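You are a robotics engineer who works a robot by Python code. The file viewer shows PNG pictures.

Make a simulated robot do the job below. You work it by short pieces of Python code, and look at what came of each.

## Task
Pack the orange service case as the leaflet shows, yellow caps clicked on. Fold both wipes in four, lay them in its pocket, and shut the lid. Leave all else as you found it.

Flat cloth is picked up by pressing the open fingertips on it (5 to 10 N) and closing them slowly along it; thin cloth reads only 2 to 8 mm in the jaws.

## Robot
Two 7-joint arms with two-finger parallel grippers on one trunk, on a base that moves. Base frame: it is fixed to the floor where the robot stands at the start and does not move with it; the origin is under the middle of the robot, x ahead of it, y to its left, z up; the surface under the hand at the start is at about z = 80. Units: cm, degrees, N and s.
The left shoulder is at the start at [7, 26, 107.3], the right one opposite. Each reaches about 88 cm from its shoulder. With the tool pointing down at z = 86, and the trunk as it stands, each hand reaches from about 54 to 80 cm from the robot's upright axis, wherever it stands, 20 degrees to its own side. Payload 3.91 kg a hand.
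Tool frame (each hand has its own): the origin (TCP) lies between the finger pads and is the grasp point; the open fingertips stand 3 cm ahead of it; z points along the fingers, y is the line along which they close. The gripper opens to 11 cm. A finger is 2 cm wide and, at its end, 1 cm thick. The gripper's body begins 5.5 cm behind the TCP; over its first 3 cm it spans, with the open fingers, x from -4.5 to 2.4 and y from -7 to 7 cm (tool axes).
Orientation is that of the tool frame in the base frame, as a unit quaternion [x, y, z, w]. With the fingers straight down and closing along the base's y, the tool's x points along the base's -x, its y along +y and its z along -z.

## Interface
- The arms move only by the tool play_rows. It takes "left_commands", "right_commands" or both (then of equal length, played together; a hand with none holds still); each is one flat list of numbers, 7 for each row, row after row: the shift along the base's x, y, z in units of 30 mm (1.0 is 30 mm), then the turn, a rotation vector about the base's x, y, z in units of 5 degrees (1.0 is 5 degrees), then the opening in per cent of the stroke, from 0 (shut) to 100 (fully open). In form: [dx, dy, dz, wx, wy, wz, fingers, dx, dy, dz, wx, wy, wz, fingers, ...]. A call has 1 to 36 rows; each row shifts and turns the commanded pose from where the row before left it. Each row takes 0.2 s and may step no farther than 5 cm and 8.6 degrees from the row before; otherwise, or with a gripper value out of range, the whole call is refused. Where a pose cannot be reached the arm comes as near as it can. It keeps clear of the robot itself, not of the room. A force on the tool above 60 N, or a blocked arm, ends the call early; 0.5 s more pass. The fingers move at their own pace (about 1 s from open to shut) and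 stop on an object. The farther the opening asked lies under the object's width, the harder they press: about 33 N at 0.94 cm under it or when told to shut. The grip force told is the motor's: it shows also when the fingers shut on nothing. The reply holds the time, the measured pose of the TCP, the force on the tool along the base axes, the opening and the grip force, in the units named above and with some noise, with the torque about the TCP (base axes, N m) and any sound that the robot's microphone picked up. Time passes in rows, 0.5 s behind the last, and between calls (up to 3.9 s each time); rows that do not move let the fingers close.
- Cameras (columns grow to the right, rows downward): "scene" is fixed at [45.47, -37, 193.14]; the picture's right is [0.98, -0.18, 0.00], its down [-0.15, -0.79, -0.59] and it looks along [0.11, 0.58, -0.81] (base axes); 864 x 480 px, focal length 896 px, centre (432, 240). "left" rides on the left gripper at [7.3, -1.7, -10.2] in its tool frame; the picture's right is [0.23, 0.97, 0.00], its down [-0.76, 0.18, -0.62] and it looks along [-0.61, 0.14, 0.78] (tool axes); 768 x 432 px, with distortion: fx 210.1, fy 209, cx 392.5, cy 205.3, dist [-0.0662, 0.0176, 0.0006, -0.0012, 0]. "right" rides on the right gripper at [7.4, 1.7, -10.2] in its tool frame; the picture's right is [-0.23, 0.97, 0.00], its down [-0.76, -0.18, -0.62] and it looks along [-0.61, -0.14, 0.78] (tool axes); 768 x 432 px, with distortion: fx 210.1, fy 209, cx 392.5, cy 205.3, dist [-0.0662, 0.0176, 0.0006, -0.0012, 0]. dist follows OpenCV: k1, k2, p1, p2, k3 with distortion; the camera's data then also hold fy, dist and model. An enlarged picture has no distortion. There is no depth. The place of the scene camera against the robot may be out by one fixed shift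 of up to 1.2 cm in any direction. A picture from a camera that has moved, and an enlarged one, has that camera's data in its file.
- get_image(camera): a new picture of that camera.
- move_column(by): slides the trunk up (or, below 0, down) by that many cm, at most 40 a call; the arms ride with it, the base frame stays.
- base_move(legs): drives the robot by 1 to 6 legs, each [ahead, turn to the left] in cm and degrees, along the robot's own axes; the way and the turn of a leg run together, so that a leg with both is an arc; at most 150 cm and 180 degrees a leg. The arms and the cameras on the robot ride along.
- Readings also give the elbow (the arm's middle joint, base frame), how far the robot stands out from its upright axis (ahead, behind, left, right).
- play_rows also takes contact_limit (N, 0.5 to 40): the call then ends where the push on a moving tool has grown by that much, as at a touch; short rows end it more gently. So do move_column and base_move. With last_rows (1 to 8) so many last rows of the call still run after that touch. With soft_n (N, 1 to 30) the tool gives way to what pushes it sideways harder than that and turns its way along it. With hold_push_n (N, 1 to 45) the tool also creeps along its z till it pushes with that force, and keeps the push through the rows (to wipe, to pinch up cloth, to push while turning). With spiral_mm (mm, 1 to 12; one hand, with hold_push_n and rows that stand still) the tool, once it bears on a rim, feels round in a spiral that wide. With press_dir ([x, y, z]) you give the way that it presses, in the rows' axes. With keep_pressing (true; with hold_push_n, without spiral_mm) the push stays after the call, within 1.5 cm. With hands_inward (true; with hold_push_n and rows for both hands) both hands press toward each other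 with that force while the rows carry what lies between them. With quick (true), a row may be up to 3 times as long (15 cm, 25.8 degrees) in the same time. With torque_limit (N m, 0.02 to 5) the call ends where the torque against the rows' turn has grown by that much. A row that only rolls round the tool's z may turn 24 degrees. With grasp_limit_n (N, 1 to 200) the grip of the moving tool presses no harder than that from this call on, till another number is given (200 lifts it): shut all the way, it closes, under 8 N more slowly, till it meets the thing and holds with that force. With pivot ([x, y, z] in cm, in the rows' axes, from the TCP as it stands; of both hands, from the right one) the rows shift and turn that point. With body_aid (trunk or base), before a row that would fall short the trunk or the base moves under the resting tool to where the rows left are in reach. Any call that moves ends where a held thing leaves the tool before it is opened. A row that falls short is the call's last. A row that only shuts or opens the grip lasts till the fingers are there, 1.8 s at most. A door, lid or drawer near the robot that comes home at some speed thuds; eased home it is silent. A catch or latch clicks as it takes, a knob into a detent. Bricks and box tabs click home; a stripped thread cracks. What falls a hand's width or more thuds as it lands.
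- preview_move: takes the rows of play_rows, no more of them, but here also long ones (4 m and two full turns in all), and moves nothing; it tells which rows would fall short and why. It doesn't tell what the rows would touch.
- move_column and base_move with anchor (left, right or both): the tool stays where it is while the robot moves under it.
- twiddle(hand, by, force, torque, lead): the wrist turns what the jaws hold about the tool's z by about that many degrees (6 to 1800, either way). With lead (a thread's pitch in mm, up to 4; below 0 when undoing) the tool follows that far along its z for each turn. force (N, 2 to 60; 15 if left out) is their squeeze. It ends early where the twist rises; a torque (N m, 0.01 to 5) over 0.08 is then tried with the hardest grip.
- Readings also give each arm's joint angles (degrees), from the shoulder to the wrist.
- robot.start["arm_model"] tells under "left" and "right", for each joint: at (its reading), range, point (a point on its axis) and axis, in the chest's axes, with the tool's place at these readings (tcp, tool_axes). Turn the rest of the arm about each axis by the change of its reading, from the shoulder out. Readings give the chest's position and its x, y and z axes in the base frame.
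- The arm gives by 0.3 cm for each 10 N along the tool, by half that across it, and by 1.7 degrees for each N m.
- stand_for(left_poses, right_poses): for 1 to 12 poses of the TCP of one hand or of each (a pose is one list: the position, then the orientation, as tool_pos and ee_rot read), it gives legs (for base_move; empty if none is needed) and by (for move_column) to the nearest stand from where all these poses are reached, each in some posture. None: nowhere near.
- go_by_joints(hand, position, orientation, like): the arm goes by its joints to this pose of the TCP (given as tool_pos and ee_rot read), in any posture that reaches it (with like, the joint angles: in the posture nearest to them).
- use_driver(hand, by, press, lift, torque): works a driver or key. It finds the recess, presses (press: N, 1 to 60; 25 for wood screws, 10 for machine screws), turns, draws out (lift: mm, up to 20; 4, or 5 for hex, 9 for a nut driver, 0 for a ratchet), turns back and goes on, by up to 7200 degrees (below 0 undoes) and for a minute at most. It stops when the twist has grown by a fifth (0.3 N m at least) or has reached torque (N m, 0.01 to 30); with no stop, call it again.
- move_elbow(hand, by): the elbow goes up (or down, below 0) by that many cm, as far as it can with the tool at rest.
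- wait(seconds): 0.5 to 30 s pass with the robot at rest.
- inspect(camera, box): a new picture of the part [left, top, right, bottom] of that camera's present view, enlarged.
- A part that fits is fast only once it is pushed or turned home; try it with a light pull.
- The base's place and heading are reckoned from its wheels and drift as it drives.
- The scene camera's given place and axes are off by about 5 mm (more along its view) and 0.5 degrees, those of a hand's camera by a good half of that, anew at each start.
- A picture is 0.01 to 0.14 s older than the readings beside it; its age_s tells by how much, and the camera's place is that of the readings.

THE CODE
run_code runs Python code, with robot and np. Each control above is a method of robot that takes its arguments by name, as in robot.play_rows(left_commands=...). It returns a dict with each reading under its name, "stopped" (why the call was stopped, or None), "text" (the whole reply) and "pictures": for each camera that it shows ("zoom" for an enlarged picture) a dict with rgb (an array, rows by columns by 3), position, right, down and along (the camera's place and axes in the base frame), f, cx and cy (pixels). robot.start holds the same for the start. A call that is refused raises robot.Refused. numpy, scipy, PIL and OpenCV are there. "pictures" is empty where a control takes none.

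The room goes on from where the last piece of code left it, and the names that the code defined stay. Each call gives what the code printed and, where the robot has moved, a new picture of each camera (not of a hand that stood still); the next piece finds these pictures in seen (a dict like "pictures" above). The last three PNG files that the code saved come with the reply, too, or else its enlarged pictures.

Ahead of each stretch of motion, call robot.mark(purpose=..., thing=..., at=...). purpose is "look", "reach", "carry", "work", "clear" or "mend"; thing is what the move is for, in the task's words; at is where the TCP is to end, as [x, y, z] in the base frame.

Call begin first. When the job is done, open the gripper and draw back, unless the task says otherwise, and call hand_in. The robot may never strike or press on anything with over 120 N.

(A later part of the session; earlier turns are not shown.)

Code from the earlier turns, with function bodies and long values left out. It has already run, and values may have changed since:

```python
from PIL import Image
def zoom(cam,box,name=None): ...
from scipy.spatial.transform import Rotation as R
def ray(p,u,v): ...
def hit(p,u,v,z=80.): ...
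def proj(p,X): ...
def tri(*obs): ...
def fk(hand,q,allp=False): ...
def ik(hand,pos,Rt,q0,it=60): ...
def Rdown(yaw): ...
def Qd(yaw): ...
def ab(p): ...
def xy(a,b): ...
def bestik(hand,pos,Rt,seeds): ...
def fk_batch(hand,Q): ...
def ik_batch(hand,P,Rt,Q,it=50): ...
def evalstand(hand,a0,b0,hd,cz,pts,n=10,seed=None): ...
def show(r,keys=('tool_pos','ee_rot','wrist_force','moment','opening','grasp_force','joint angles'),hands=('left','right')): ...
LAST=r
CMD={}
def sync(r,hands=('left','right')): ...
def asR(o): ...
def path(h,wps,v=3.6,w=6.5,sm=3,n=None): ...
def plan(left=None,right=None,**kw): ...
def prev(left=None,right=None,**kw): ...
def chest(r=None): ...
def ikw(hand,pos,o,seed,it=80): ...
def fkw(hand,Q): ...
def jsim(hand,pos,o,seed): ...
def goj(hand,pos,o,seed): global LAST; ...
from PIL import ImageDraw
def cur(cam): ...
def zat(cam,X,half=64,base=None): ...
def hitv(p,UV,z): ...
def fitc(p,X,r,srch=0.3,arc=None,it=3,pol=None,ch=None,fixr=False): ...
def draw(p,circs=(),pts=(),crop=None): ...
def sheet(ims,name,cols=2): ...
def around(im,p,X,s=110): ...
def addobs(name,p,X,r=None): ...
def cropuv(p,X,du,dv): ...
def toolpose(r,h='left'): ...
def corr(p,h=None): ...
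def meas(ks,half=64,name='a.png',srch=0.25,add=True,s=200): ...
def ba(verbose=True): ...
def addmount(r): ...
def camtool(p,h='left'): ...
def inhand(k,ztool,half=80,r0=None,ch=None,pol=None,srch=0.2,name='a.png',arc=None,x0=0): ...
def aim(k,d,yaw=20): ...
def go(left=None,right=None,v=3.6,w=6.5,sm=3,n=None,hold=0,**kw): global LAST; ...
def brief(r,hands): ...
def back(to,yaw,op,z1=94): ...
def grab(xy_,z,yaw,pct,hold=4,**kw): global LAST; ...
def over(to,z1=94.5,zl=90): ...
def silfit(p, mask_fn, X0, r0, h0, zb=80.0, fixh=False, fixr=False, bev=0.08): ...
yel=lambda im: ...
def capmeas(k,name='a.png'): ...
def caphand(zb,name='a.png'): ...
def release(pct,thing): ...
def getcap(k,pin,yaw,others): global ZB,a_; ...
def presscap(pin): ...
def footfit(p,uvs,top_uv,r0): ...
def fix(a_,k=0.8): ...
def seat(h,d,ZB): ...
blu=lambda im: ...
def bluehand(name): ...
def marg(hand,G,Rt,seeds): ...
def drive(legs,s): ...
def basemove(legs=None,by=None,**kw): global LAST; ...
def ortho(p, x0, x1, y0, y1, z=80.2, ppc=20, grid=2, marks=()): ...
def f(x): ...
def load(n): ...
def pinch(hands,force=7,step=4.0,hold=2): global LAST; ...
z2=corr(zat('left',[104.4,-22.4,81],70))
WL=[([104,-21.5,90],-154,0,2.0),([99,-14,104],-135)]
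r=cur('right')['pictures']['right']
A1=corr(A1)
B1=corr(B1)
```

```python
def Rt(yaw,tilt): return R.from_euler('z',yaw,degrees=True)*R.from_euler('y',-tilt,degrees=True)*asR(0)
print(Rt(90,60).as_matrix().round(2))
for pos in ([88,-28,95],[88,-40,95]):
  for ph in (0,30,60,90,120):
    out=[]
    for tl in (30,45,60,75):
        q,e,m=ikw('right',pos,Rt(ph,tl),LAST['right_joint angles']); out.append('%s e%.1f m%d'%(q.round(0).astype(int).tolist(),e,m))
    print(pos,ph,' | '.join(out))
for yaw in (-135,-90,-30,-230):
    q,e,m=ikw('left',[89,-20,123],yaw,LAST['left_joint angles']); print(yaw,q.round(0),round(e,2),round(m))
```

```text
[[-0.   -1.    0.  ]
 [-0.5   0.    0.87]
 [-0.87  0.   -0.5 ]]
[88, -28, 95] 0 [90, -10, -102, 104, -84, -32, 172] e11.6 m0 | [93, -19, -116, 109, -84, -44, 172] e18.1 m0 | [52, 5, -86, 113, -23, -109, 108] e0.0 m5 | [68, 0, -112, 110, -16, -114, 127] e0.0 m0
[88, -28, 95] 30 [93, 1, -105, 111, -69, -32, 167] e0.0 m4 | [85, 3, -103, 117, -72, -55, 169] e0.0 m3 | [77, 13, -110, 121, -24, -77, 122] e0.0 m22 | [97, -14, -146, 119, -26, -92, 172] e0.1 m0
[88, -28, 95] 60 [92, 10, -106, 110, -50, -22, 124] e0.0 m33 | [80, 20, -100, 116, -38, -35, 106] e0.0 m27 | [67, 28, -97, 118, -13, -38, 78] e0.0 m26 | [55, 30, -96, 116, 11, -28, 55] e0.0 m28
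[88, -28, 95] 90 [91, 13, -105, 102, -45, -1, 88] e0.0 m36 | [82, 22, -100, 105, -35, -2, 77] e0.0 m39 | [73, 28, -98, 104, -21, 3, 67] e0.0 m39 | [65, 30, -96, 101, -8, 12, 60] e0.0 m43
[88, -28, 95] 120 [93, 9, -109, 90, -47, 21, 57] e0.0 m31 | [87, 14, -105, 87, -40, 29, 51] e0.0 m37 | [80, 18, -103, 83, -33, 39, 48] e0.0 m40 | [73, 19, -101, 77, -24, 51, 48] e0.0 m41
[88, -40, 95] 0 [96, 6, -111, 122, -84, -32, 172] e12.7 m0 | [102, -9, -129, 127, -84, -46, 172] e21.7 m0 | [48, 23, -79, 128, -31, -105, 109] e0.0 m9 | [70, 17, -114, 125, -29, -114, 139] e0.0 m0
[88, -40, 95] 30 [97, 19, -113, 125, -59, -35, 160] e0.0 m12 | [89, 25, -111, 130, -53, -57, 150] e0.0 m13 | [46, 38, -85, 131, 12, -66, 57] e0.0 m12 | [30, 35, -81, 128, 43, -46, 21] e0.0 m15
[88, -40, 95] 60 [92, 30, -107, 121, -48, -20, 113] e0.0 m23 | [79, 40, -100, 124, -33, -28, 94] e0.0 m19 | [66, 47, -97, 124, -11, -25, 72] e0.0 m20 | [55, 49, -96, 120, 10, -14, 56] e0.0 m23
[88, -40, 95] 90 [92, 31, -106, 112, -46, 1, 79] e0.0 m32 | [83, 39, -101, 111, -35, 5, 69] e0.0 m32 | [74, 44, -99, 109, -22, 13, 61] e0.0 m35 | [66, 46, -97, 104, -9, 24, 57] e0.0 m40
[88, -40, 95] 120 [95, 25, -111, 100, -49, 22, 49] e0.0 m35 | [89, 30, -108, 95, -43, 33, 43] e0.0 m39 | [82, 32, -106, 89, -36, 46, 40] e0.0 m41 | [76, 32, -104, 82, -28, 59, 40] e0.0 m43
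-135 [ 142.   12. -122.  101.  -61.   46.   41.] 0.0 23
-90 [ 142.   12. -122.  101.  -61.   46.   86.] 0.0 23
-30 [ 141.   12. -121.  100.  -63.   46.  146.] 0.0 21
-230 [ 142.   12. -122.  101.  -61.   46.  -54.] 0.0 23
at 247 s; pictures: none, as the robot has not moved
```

```python
WL=[([95,-17,114],-185),([89,-20,124],-255)]
WR=[([92,-40,94],Rt(86,30),45),([89,-43,99],Rt(90,70))]
if 'every row' in prev(left=WL,right=WR,w=7.5)['text']:
    go(left=WL,right=WR,w=7.5,hold=5)
    B1=zoom('right',[230,30,560,260],'z2.png'); B1['cam']='right'; B1=corr(B1)
    A1=zoom('left',[300,70,500,220],'z1.png'); A1['cam']='left'; A1=corr(A1)
```

```text
{'left': 18, 'right': 18} every row is in reach
left pos [89.05, -20.08, 123.98] yaw 105.0 z [0.002, 0.003, -1.0] F [0.1, -0.2, -0.3] M [0.01, 0.0, 0.0] open 0.23 grip 8.8 q [140, 12, -118, 99, -67, 46, -82]
right pos [89.06, -42.96, 98.92] yaw 90.1 z [-0.003, 0.94, -0.342] F [-1.8, 1.0, 0.9] M [-0.16, -0.06, -0.2] open 5.02 grip 0.0 q [76, 49, -101, 107, -13, 25, 62]
t 251.4 []
at 252 s; pictures: scene, right, left, z2.png, z1.png
```

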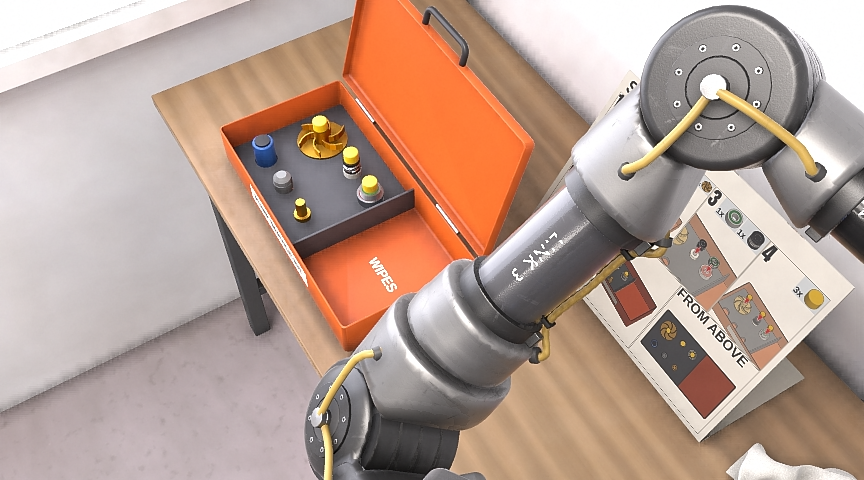

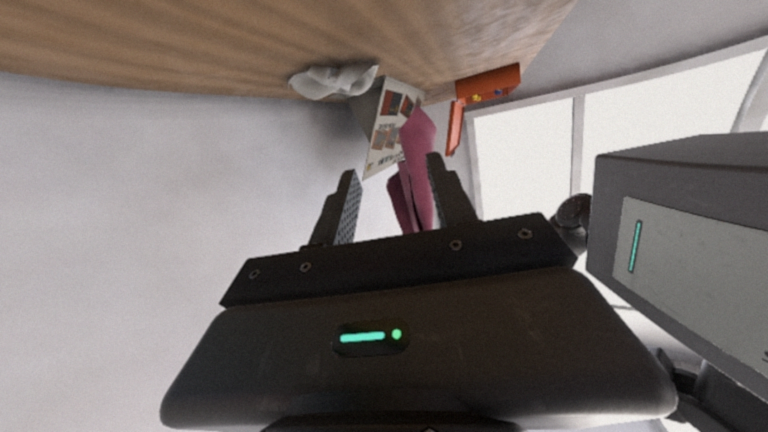

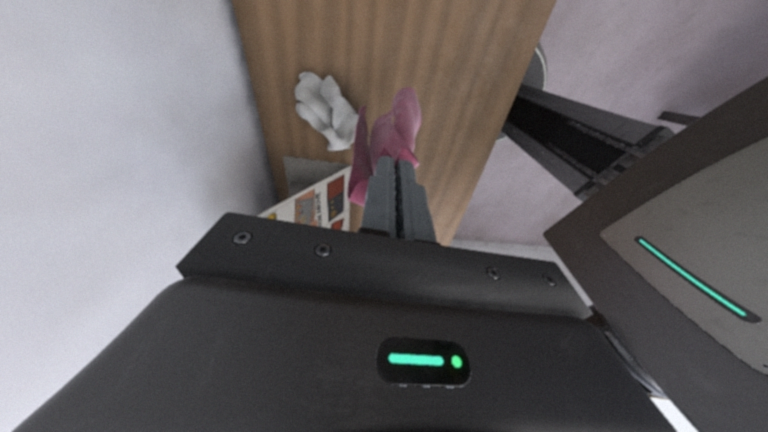

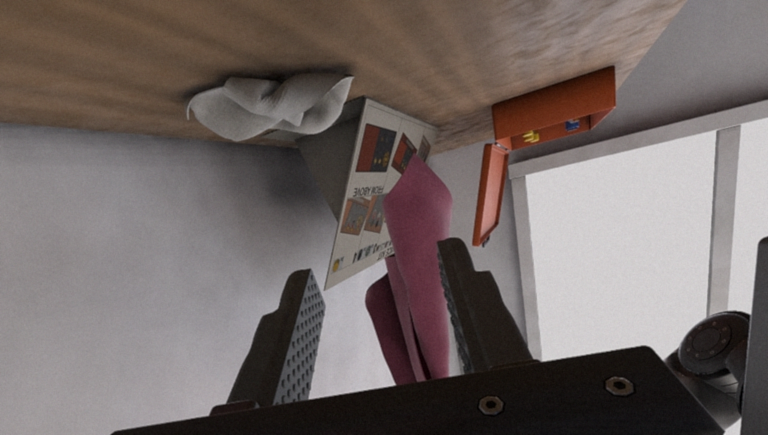

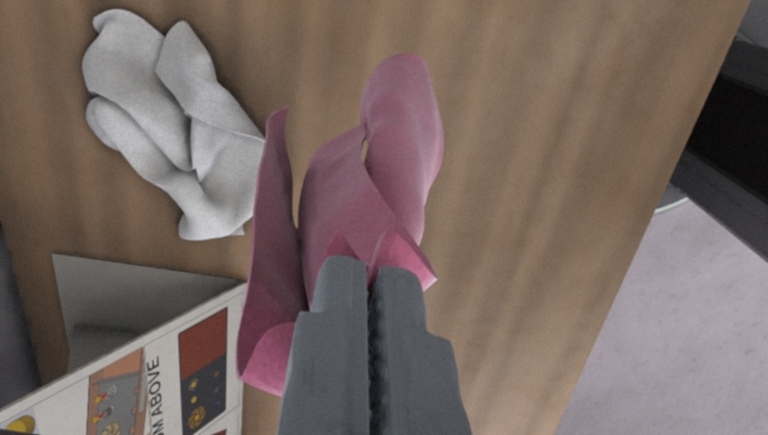

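```python
def bright(p,g=0.6): return Image.fromarray((255*(p['rgb']/255.)**g).astype('uint8'))
def zm(cam,box):
    p=zoom(cam,box); p['cam']=cam; return corr(p)
B2=zm('right',[360,100,470,240]); A2=zm('left',[335,80,445,170])
def epi(im,p,src,uv,rng_):
    o,d=ray(src,*uv); dr=ImageDraw.Draw(im)
    for z in rng_:
        X=o+d*(z-o[2])/d[2]; u,v=proj(p,X); dr.ellipse([u-1.5,v-1.5,u+1.5,v+1.5],fill=(0,255,0)); dr.text((u+4,v-5),'%g'%z,fill=(255,255,0))
im=bright(B2); epi(im,B2,A1,(286,108),range(88,112,2)); im.resize((1536,870),Image.BICUBIC).save('a.png'); bright(A2).save('b.png')
print(tri((A1,286,108),(B1,388,257)))
```

```text
(array([ 91.4 , -18.02,  99.87]), [1.3116691877017093, 1.3116691877017088])
at 253 s; pictures: a.png, b.png
```

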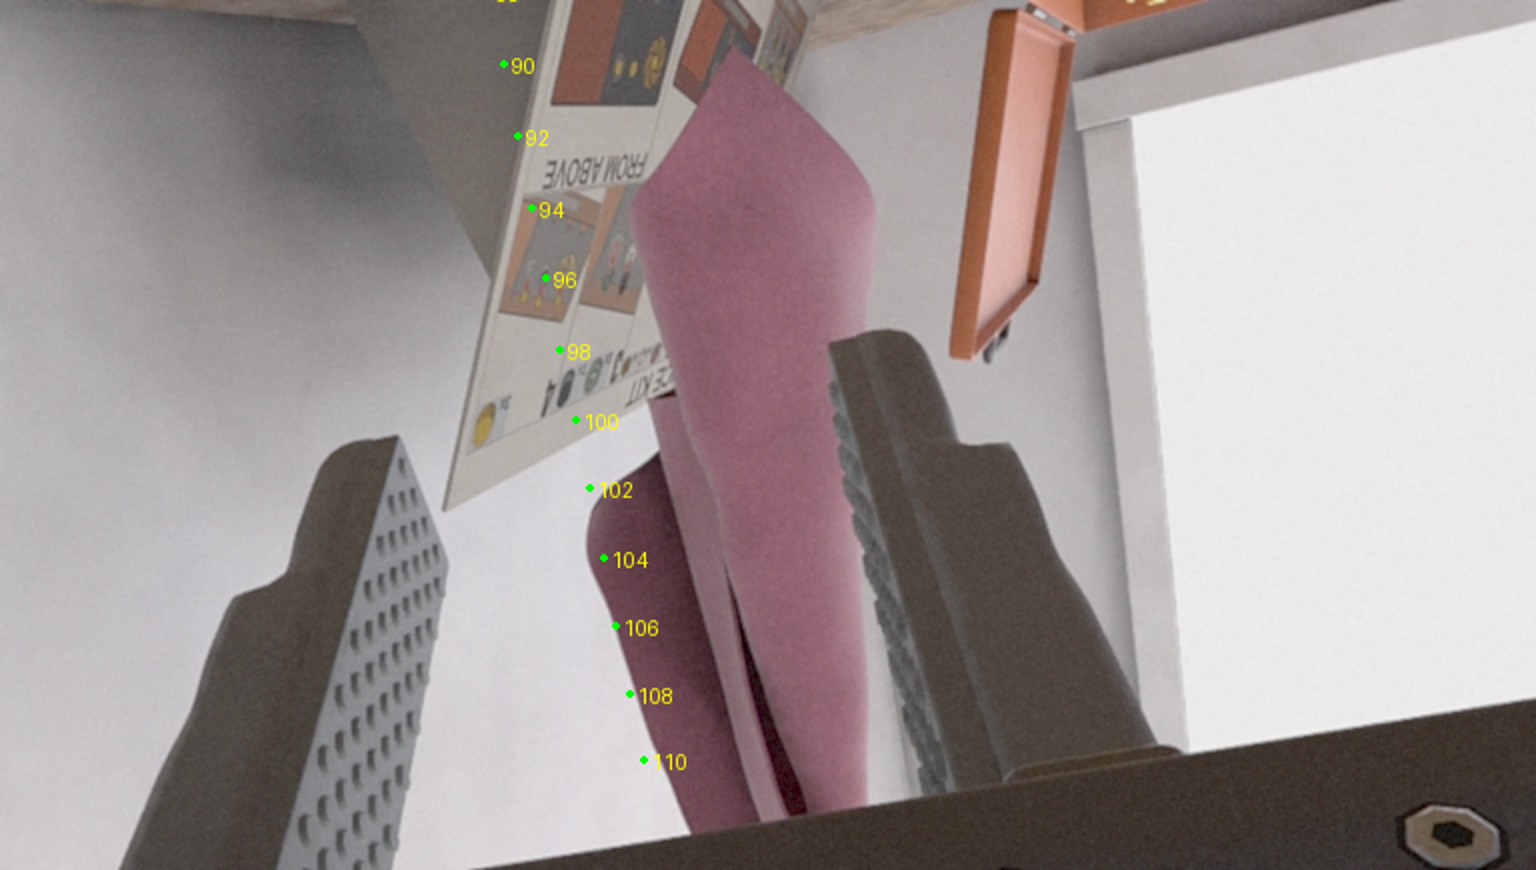

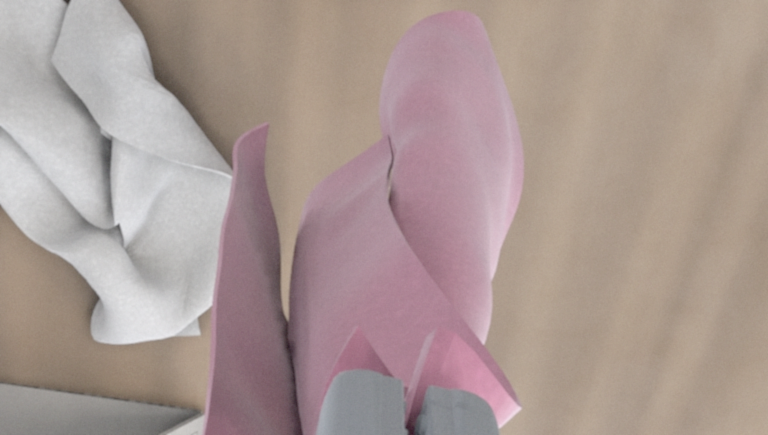

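```python
B2=zm('right',[375,105,450,235]); A2=zm('left',[335,80,445,215]); B3=zm('right',[380,150,440,215])
im=bright(B3,0.5)
bright(A2).resize((1536,870),Image.BICUBIC).save('b.png'); im.resize((1536,870),Image.BICUBIC).save('a.png')
print('diag',[hit(B2,*uv,90) for uv in [(384,20)]])
```

```text
diag [array([85.04,  3.89, 90.  ])]
at 253 s; pictures: b.png, a.png
```

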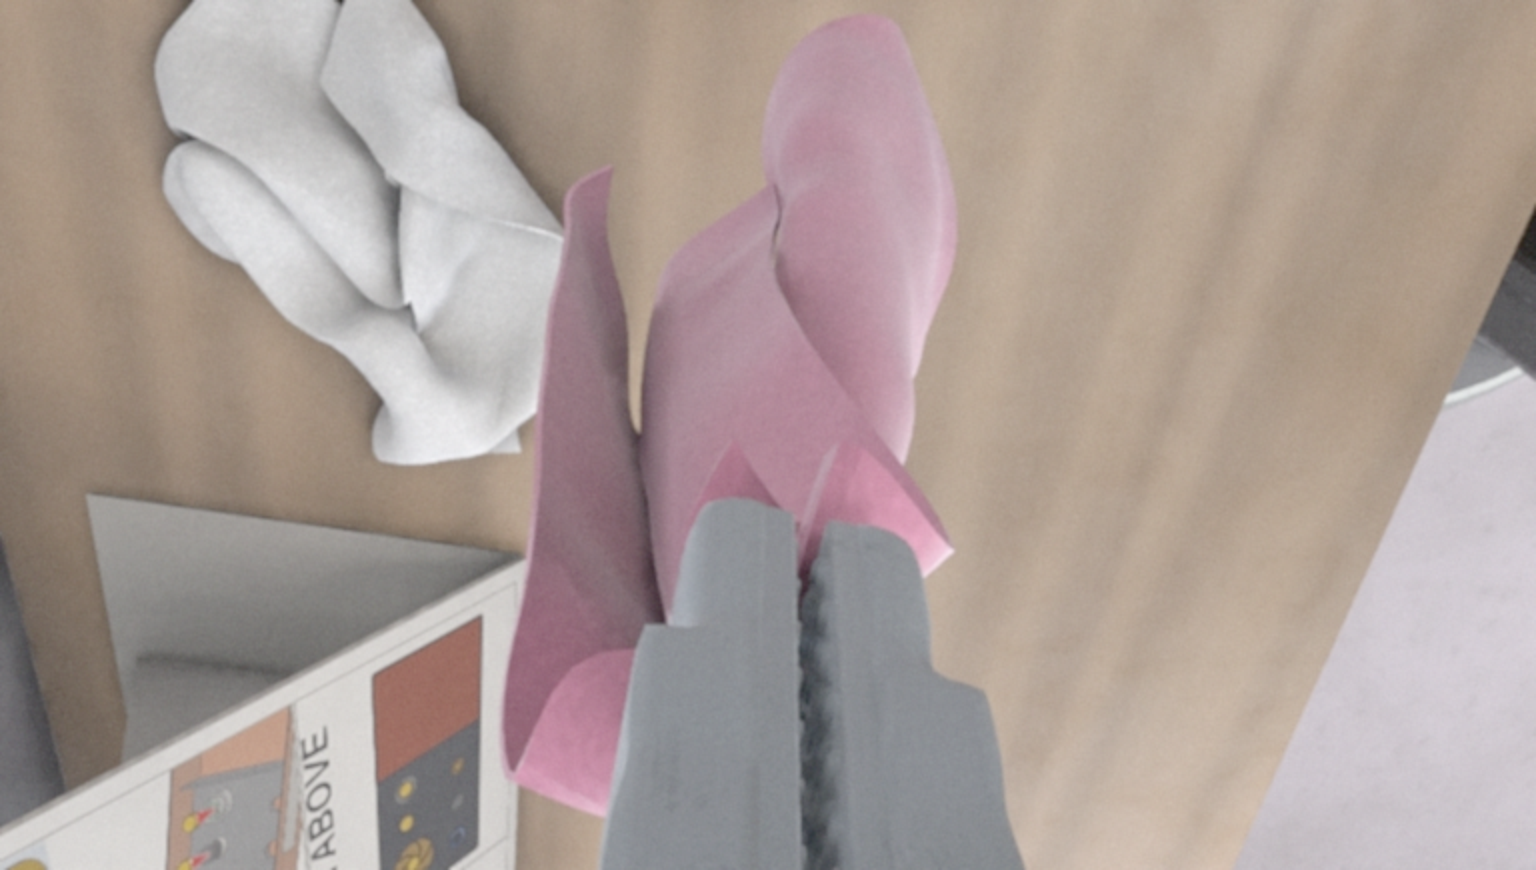

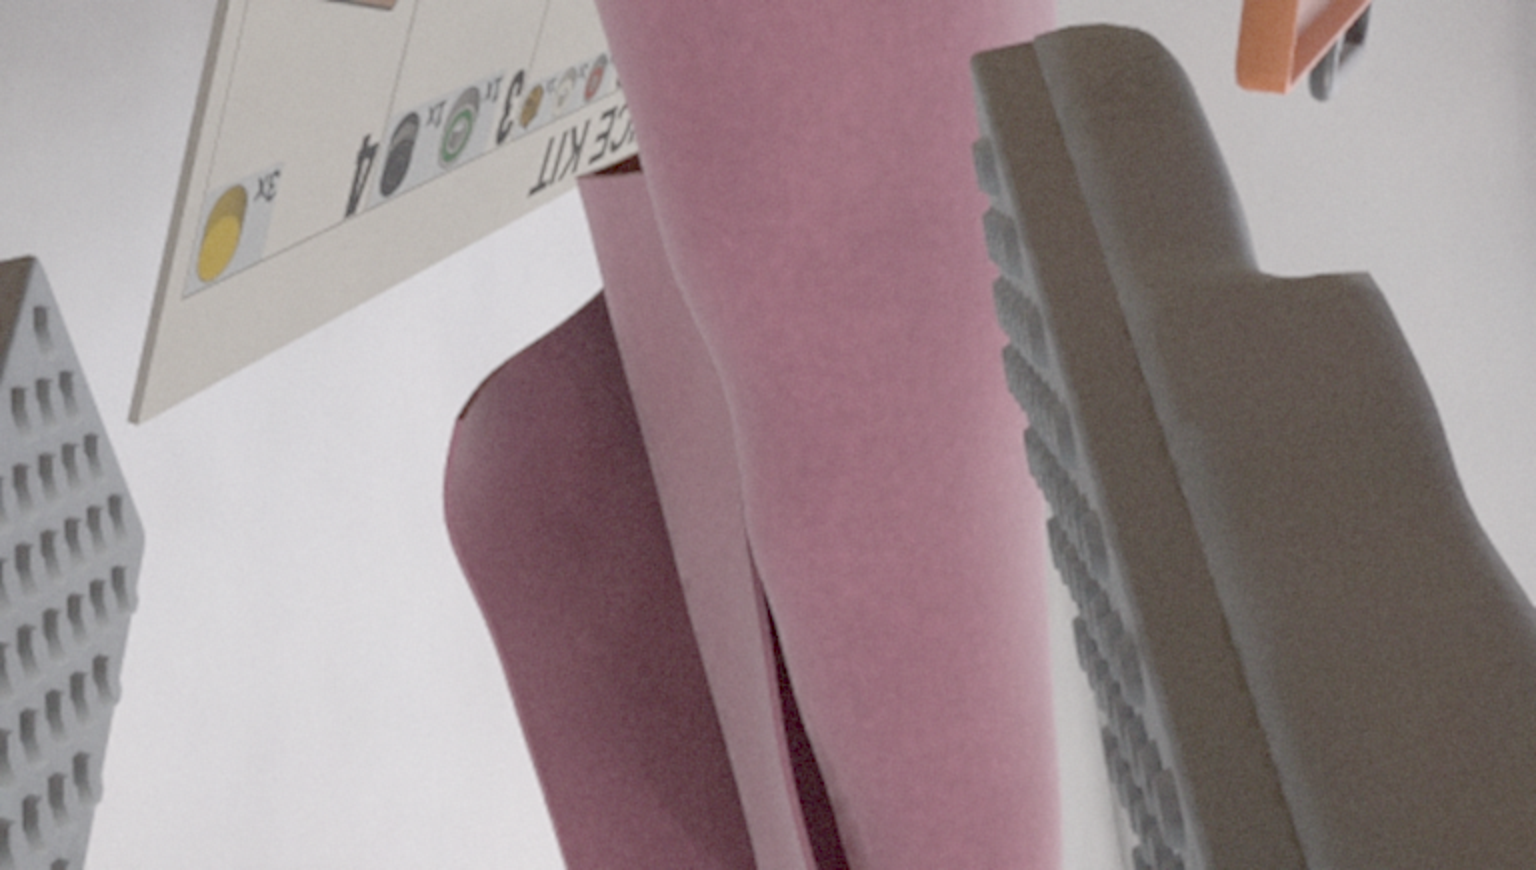

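```python
Cn,e=tri((A2,306,83.5),(B3,230,209)); print('corner',Cn,e)
def edge3d(pa,uva,pb,poly):
    # point on ray of pa that projects nearest to polyline in pb
    o,d=ray(pa,*uva); s=np.linspace(5,60,1100); uv=proj(pb,o+s[:,None]*d); poly=np.array(poly,float)
    tt=np.linspace(0,len(poly)-1,400); pl=np.c_[np.interp(tt,range(len(poly)),poly[:,0]),np.interp(tt,range(len(poly)),poly[:,1])]
    D=np.linalg.norm(uv[:,None]-pl[None],axis=2).min(1); j=D.argmin(); return o+s[j]*d,round(D[j],1)
top=np.array([(612,167),(566,195),(560,250),(545,330),(530,550),(505,690),(510,775)])/2
for uv in [(445,500),(470,580),(520,720),(565,865)]: print('top edge',edge3d(B3,np.array(uv)/2,A2,top))
side=np.array([(612,167),(608,235),(628,320),(635,430),(660,620)])/2
for uv in [(500,368),(560,325),(603,290)]: print('side edge',edge3d(B3,np.array(uv)/2,A2,side))
print('other flap',edge3d(B3,(290,88),A2,np.array([(775,185),(690,240),(655,305),(640,430)])/2))
for z in (99,101): print(z,[hit(A2,u/2,v/2,z) for u,v in ((775,185),(690,240),(655,305))])
print('bulge',[hit(A2,u/2,v/2,94) for u,v in ((870,15),(765,140),(955,240))])
```

```text
corner [ 92.72 -18.75 102.6 ] [0.016627748053822403, 0.016627748053857184]
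top edge (array([ 93.23, -18.3 , 103.77]), np.float64(0.2))
top edge (array([ 93.21, -17.89, 105.06]), np.float64(0.2))
top edge (array([ 92.98, -17.85, 107.25]), np.float64(0.3))
top edge (array([ 92.82, -17.87, 109.55]), np.float64(0.2))
side edge (array([ 92.21, -17.25, 102.32]), np.float64(0.1))
side edge (array([ 91.37, -16.09, 102.1 ]), np.float64(0.3))
side edge (array([ 90.75, -14.99, 101.91]), np.float64(0.1))
other flap (array([ 90.54, -17.43,  99.94]), np.float64(2.8))
99 [array([ 89.03, -19.34,  99.  ]), array([ 90.34, -17.2 ,  99.  ]), array([ 90.47, -15.31,  99.  ])]
101 [array([ 89.23, -19.76, 101.  ]), array([ 90.47, -17.73, 101.  ]), array([ 90.59, -15.96, 101.  ])]
bulge [array([ 88.22, -23.15,  94.  ]), array([ 89.3 , -19.21,  94.  ]), array([ 83.23, -19.42,  94.  ])]
at 253 s; pictures: none, as the robot has not moved
```

```python
Rg=Rt(112,80); zg=Rg.as_matrix()[:,2]; G=np.array([93.4,-18.9,104.1])
robot.mark(purpose='reach',thing='pink wipe',at=G.tolist())
WR=[(G-13*zg,Rt(108,78),26),(G-6*zg,Rg,None,2.2)]
if 'every row' in prev(right=WR+[(G,Rg)])['text']:
    go(right=WR)
    B3=zm('right',[330,110,460,230]); A2=zm('left',[300,50,445,215])
    sheet([bright(B3,0.5),bright(A2)],'a.png',1)
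    im=draw(dict(B3,rgb=np.array(bright(B3,0.5))),pts=[Cn]); im2=draw(dict(A2,rgb=np.array(bright(A2))),pts=[Cn]); sheet([im,im2],'a.png',1)
```

```text
{'right': 12} every row is in reach
right pos [95.63, -24.35, 105.12] yaw 112.1 z [-0.37, 0.912, -0.175] F [-1.2, 0.4, 0.8] M [-0.11, -0.04, -0.1] open 2.9 grip 0.1 q [79, 15, -96, 70, -15, 54, 64]
t 255.2 []
at 255 s; pictures: scene, right, a.png
```

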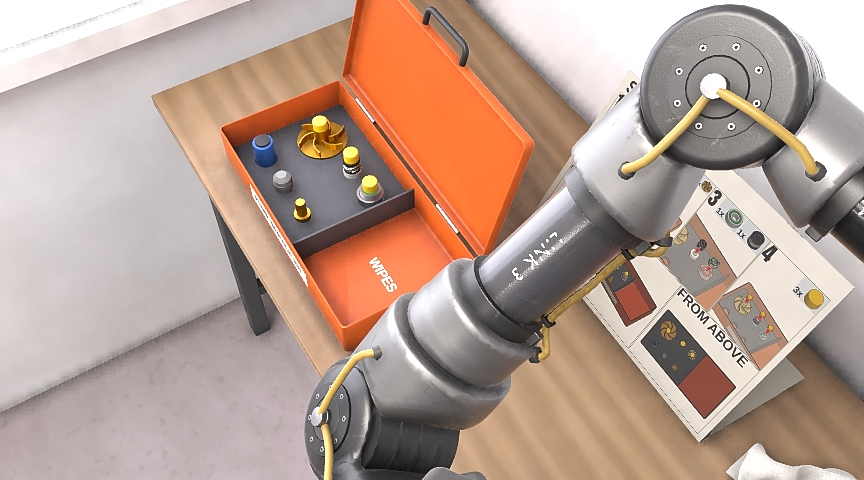

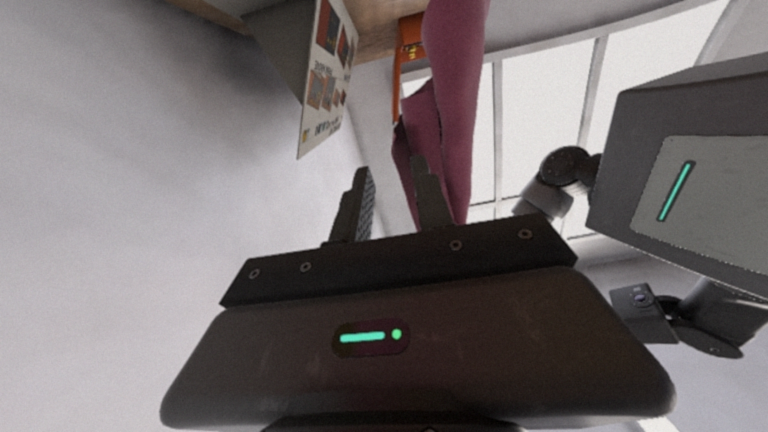

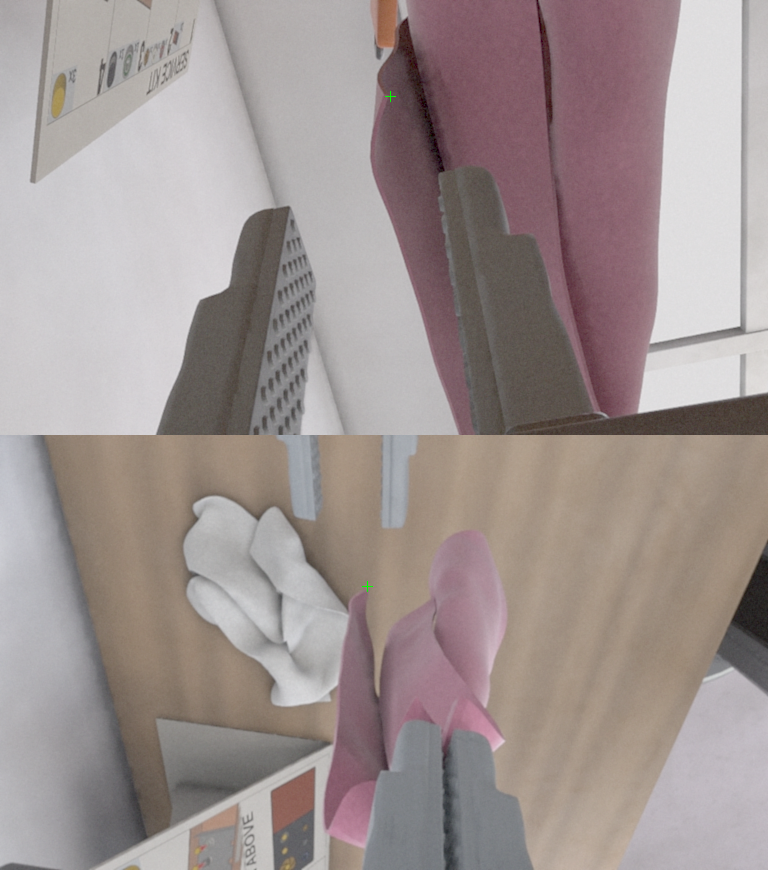

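```python
G2=G+0.2*np.array([0.93,0.37,0])+0.2*zg
go(right=[(G2,Rg)],v=1.3,sm=2)
A2=zm('left',[300,50,445,215]); B3=zm('right',[330,110,460,230]); i1=[bright(B3,0.5),bright(A2)]
go(right=[(None,None,0)],sm=1,n=1,hold=3)
A2=zm('left',[300,50,445,215]); B3=zm('right',[330,110,460,230]); sheet(i1+[bright(B3,0.5),bright(A2)],'a.png',2)
```

```text
right pos [93.53, -18.62, 104.01] yaw 112.1 z [-0.37, 0.912, -0.175] F [-1.5, 0.4, 0.9] M [-0.12, -0.06, -0.13] open 2.9 grip 0.0 q [78, 9, -97, 69, -12, 48, 66]
t 256.7 []
right pos [93.54, -18.61, 103.99] yaw 112.0 z [-0.369, 0.913, -0.173] F [-1.4, 0.2, 1.0] M [-0.12, -0.06, -0.14] open 0.2 grip 32.7 q [78, 9, -97, 69, -12, 48, 66]
t 258.7 []
at 259 s; pictures: scene, right, a.png
```

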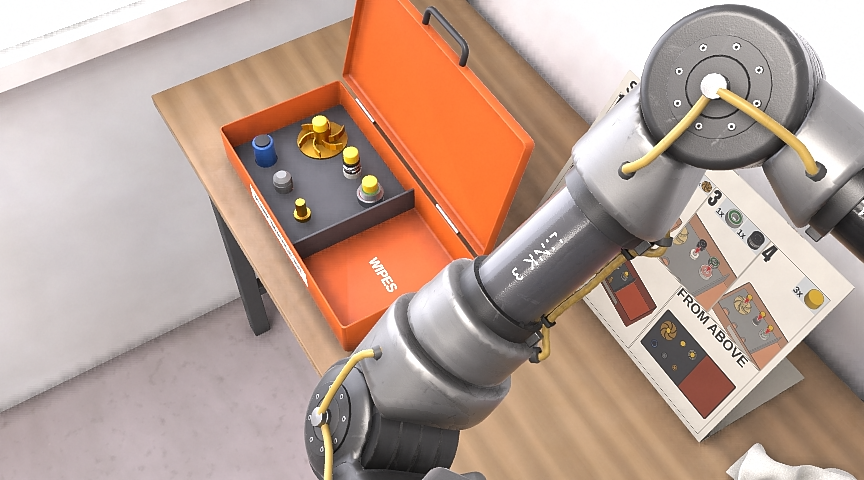

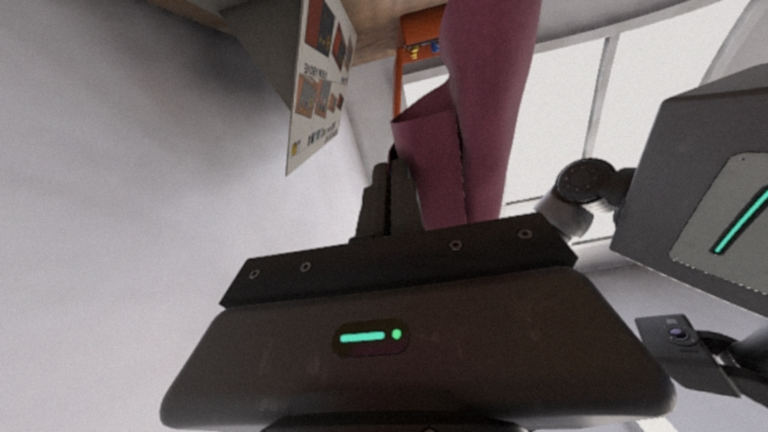

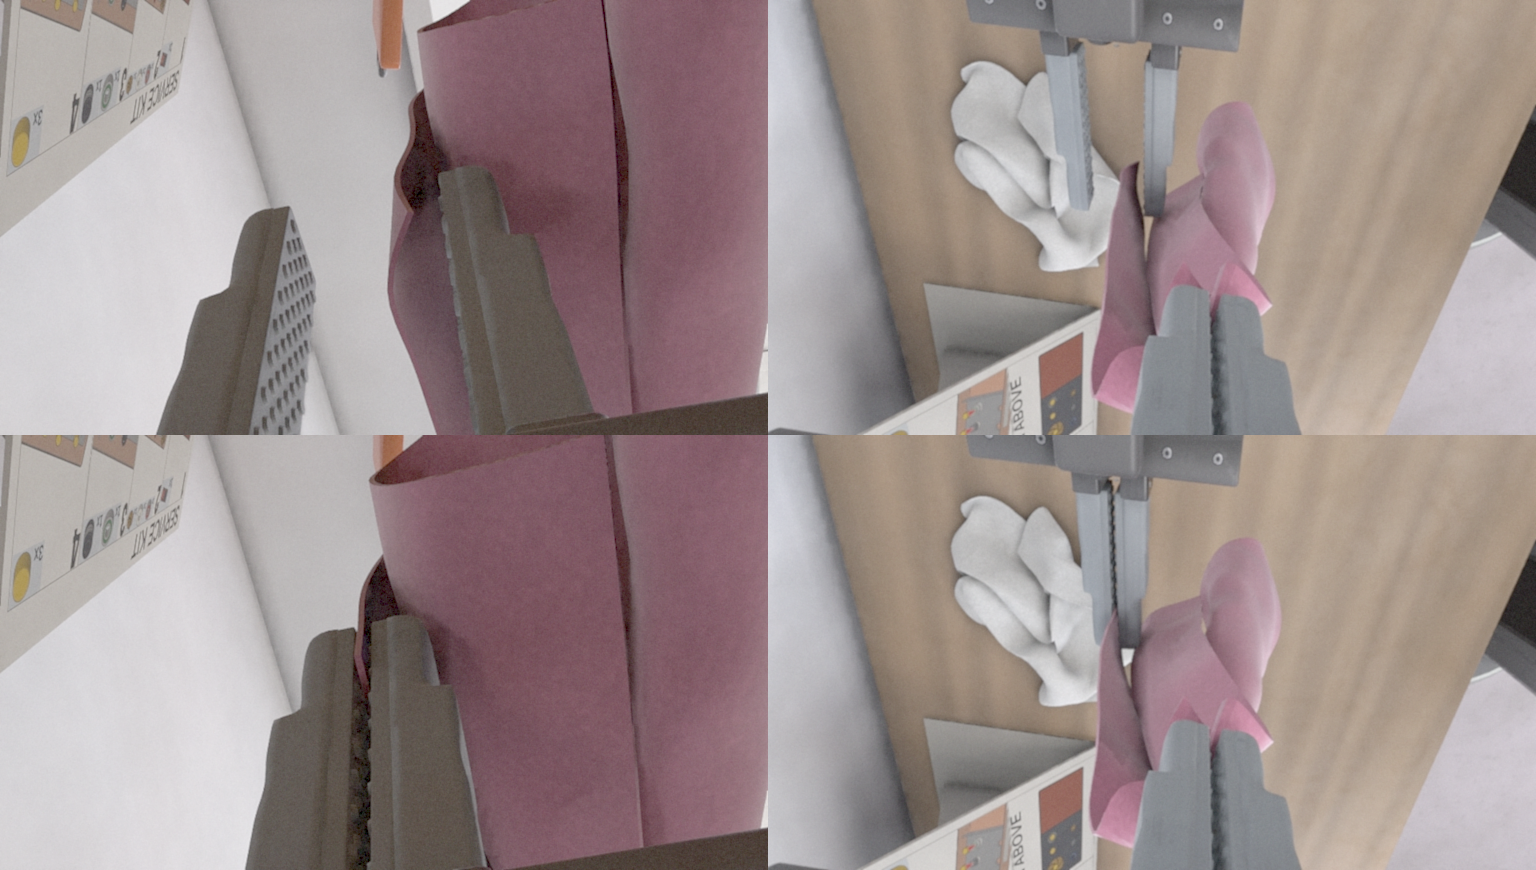

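```python
def tipT(p,o): 
    o=asR(o); return np.array(p,float)-3*o.as_matrix()[:,2]
def P(a,b,z): return np.array([*xy(a,b),z])
bc=-61
WL=[([85,-21,119],-295),(P(64,bc+9.3,111),-332)]
WR=[(tipT([90,-29,106],Rt(110,42)),Rt(110,42)),(P(64,bc-9.3,111),110)]
r=prev(left=WL+[(P(60,bc+10.5,105),-332),(P(84,bc+10.5,83.5),-316)],right=WR+[(P(60,bc-10.5,105),110),(P(84,bc-10.5,83.5),110)])
if 'every row' in r['text']:
    robot.mark(purpose='work',thing='pink wipe',at=P(64,bc+9.3,111).tolist())
    go(left=WL,right=WR,v=2.6,w=5.5,hold=3)
```

```text
{'left': 26, 'right': 26} every row is in reach
left pos [77.82, -26.72, 111.03] yaw 28.1 z [0.003, -0.005, -1.0] F [0.3, -1.1, 0.0] M [0.01, 0.01, -0.02] open 0.26 grip 10.1 q [133, 5, -114, 125, -49, 24, -122]
right pos [84.17, -44.21, 110.91] yaw 110.0 z [-0.0, 0.003, -1.0] F [-0.6, 1.0, 0.0] M [0.0, -0.05, 0.01] open 0.2 grip 32.6 q [129, 16, -117, 120, -59, 25, 81]
t 264.0 []
at 264 s; pictures: scene, right, left
```

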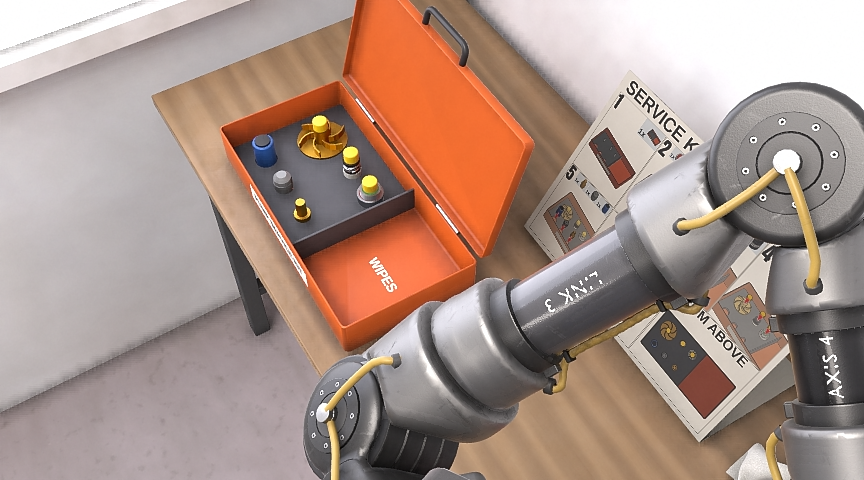

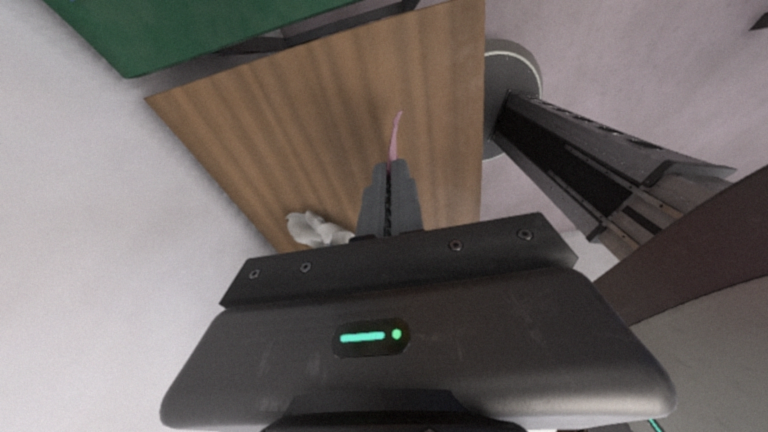

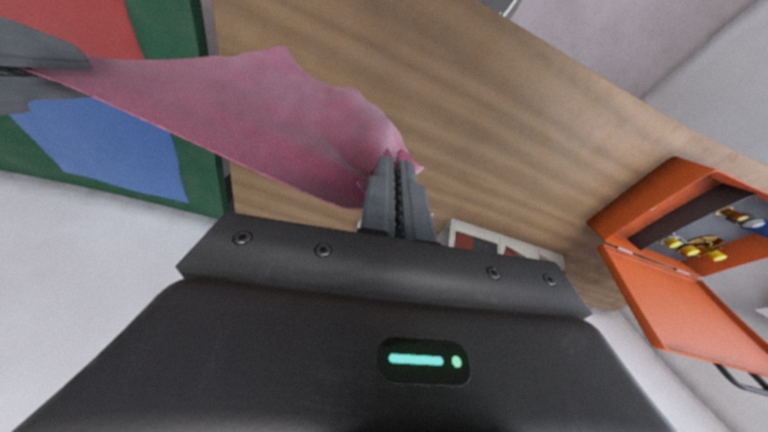

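```python
A2=zm('left',[230,30,450,230]); B3=zm('right',[340,95,440,195]); A3=zm('left',[320,110,450,225])
sheet([bright(A2,0.8),bright(A3,0.8),bright(B3,0.8)],'a.png',2)
Ln=corr(cur('left')['pictures']['left'],'left'); Rn=corr(cur('right')['pictures']['right'],'right')
X,e=tri((Ln,285,46),(Rn,401,112)); print(X,ab(X),e)
```

```text
[ 82.3  -42.96  85.47] [ 62.64 -68.52] [0.27837635789170523, 0.27837635789170306]
at 266 s; pictures: a.png
```

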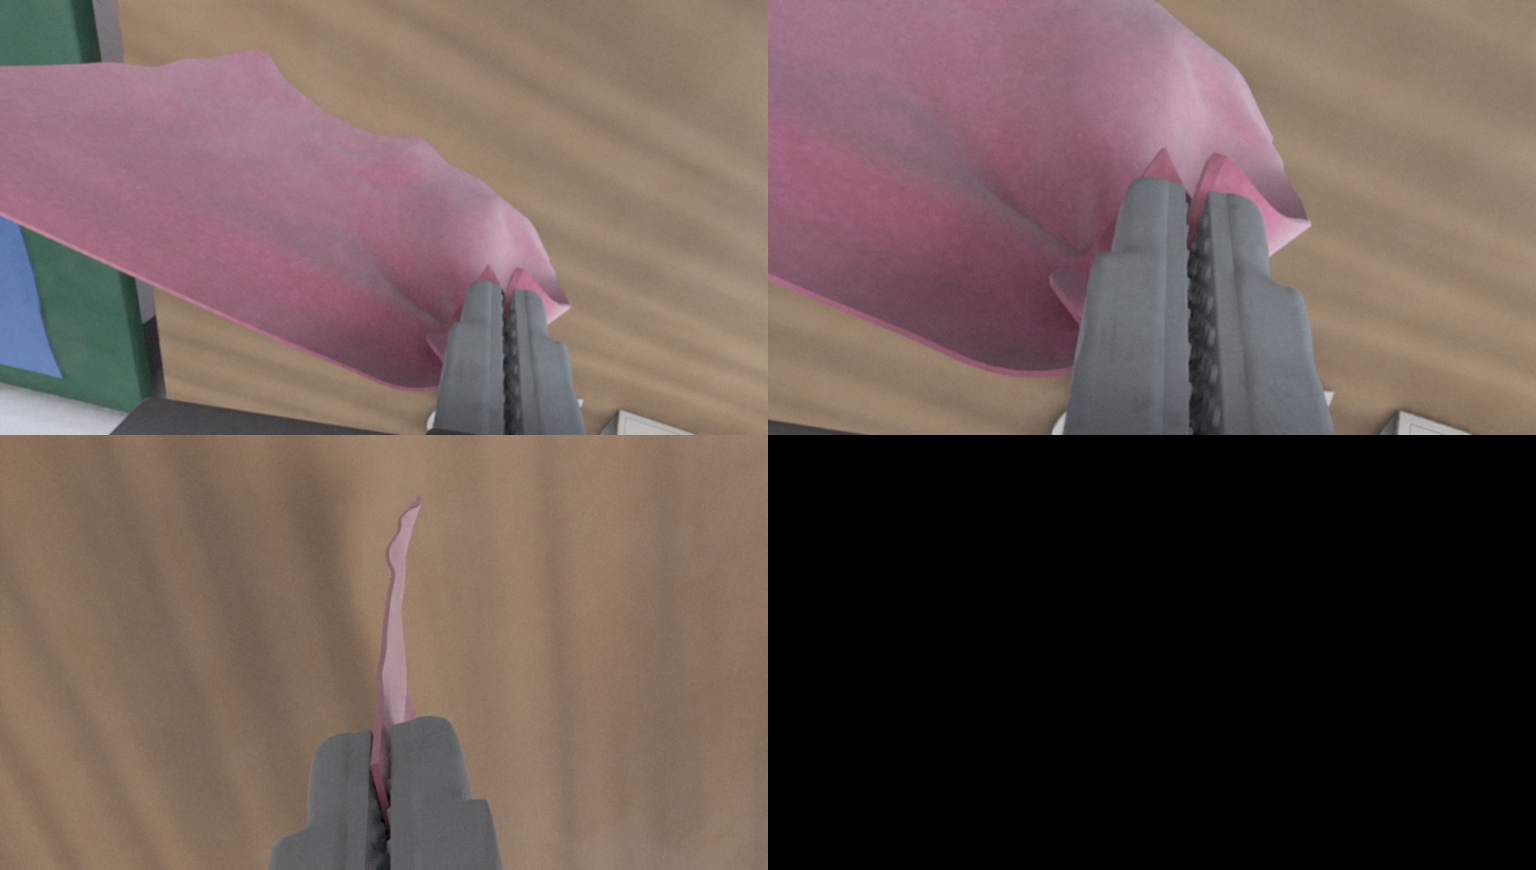

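```python
hw=9.15
WL=[(P(59.5,bc+hw,106.5),-332),(P(66,bc+hw,101),-332),(P(80,bc+hw,87),-330),(P(84,bc+hw,84.0),-328)]
WR=[(P(59.5,bc-hw,106.5),110),(P(66,bc-hw,101),110),(P(80.5,bc-hw,87),110),(P(85,bc-hw,84.0),110)]
r=prev(left=WL,right=WR,v=2)
if 'every row' in r['text']:
    robot.mark(purpose='work',thing='pink wipe',at=P(84,bc+hw,84).tolist())
    go(left=WL,right=WR,v=2,hold=1)
def orthoab(p,a0,a1,b0,b1,z=80.2,ppc=18,grid=2,marks=()):
    Rz=R.from_euler('z',-20,degrees=True).as_matrix()
    q=dict(p,**{k:Rz@np.array(p[k]) for k in ('position','right','down','along')})
    return ortho(q,a0,a1,b0,b1,z,ppc,grid,marks)
def full(c): return corr(cur(c)['pictures'][c],c)
Ln,Rn=full('left'),full('right')
sheet([orthoab(Ln,54,92,-80,-42),orthoab(Rn,54,92,-80,-42)],'a.png')
```

```text
{'left': 23, 'right': 23} every row is in reach
left pos [96.66, -20.02, 83.97] yaw 31.9 z [0.004, -0.005, -1.0] F [0.1, -0.9, 0.5] M [-0.02, -0.01, -0.03] open 0.23 grip 8.8 q [96, 4, -138, 80, -44, 13, -158]
right pos [103.84, -36.88, 84.01] yaw 110.0 z [-0.0, 0.003, -1.0] F [-1.4, 0.4, 4.0] M [0.02, 0.02, 0.01] open 0.2 grip 32.9 q [85, -12, -131, 37, -59, 27, 38]
t 271.4 []
at 271 s; pictures: scene, right, left, a.png
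```

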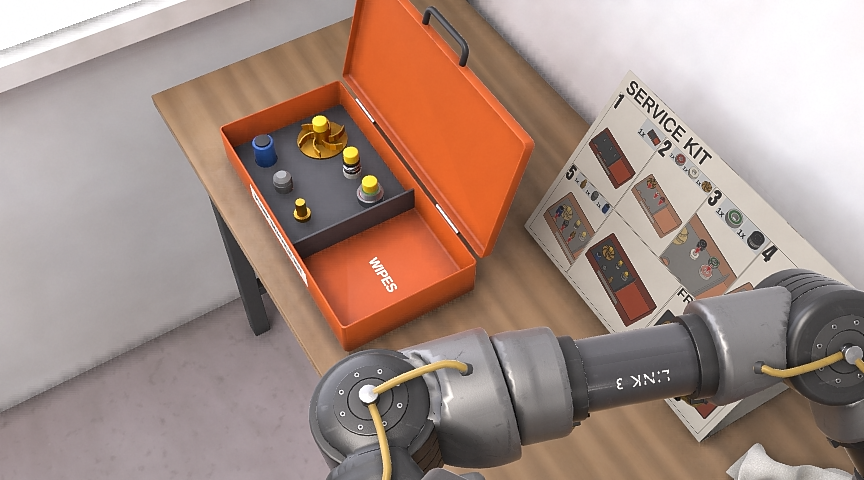

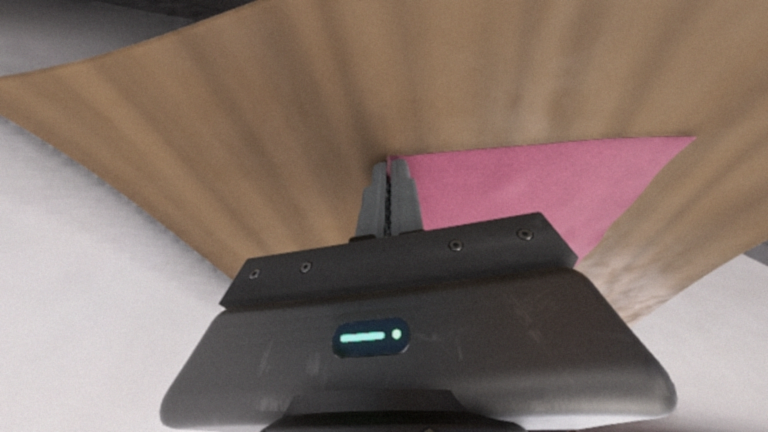

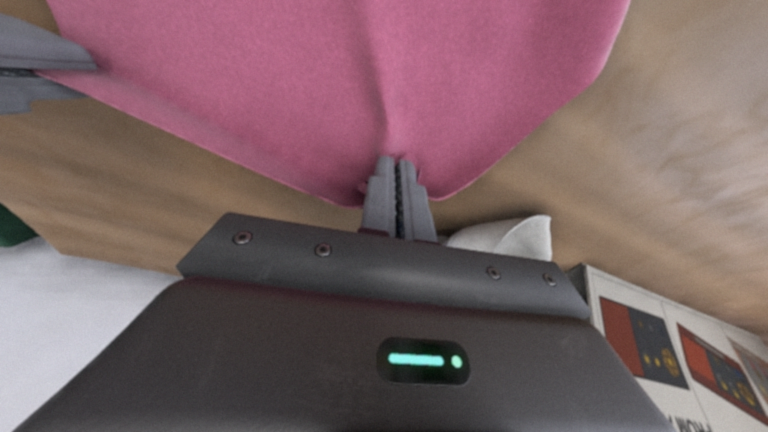

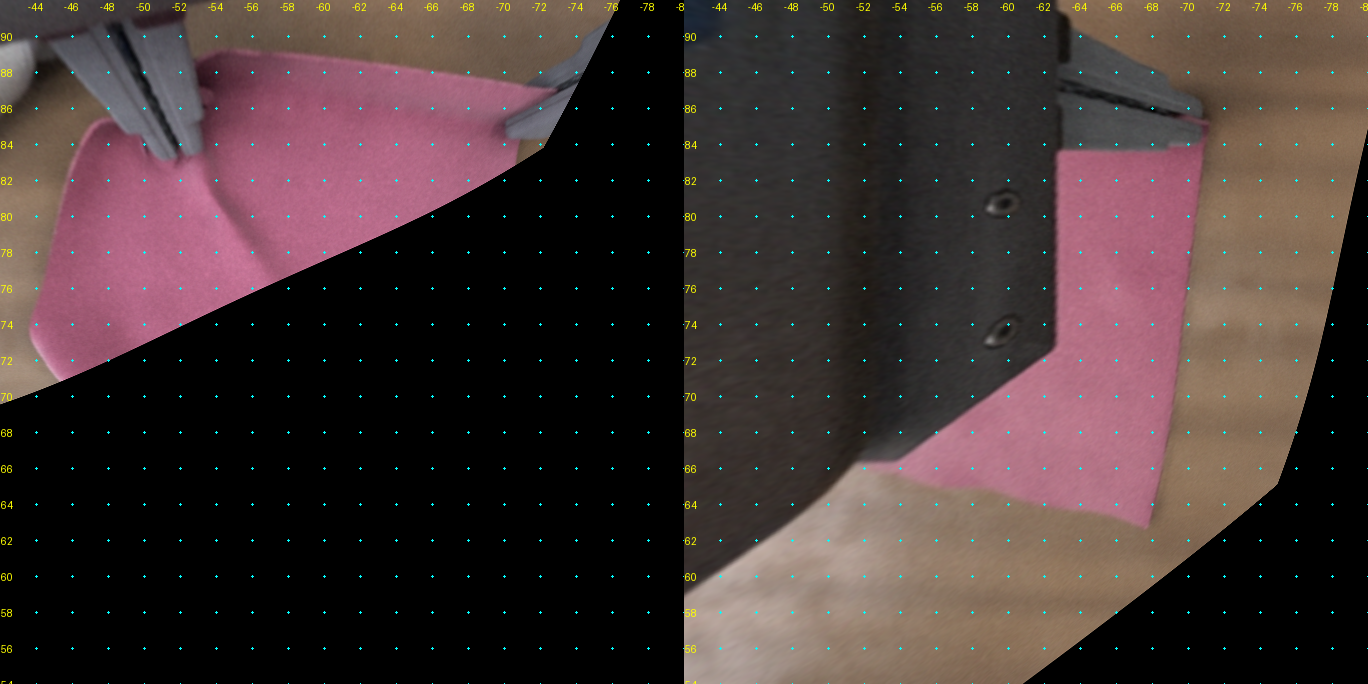

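```python
robot.mark(purpose='mend',thing='pink wipe',at=P(84,-50.5,89).tolist())
go(left=[(None,None,30)],sm=1,n=2,hold=1)
WL=[(P(84,bc+hw+0.3,88),-320,26),(P(83.5,-50,91),-245)]
go(left=WL,w=7.5); print(LAST['right_wrist_force'])
Ln,Rn=full('left'),full('right')
sheet([orthoab(Ln,58,94,-76,-38),orthoab(Rn,58,94,-76,-38)],'a.png')
```

```text
left pos [96.71, -20.0, 84.0] yaw 31.9 z [0.004, -0.005, -1.0] F [0.0, -0.2, 0.2] M [0.02, -0.01, -0.01] open 3.33 grip 0.1 q [96, 4, -138, 80, -44, 13, -158]
t 277.4 []
left pos [95.66, -18.35, 91.01] yaw 115.0 z [-0.0, -0.004, -1.0] F [0.1, -0.3, 0.1] M [0.04, 0.01, -0.02] open 2.74 grip 0.0 q [95, 14, -115, 87, -66, 7, -82]
t 280.5 []
[-1.0, -0.2, 3.6]
at 281 s; pictures: scene, left, a.png
```

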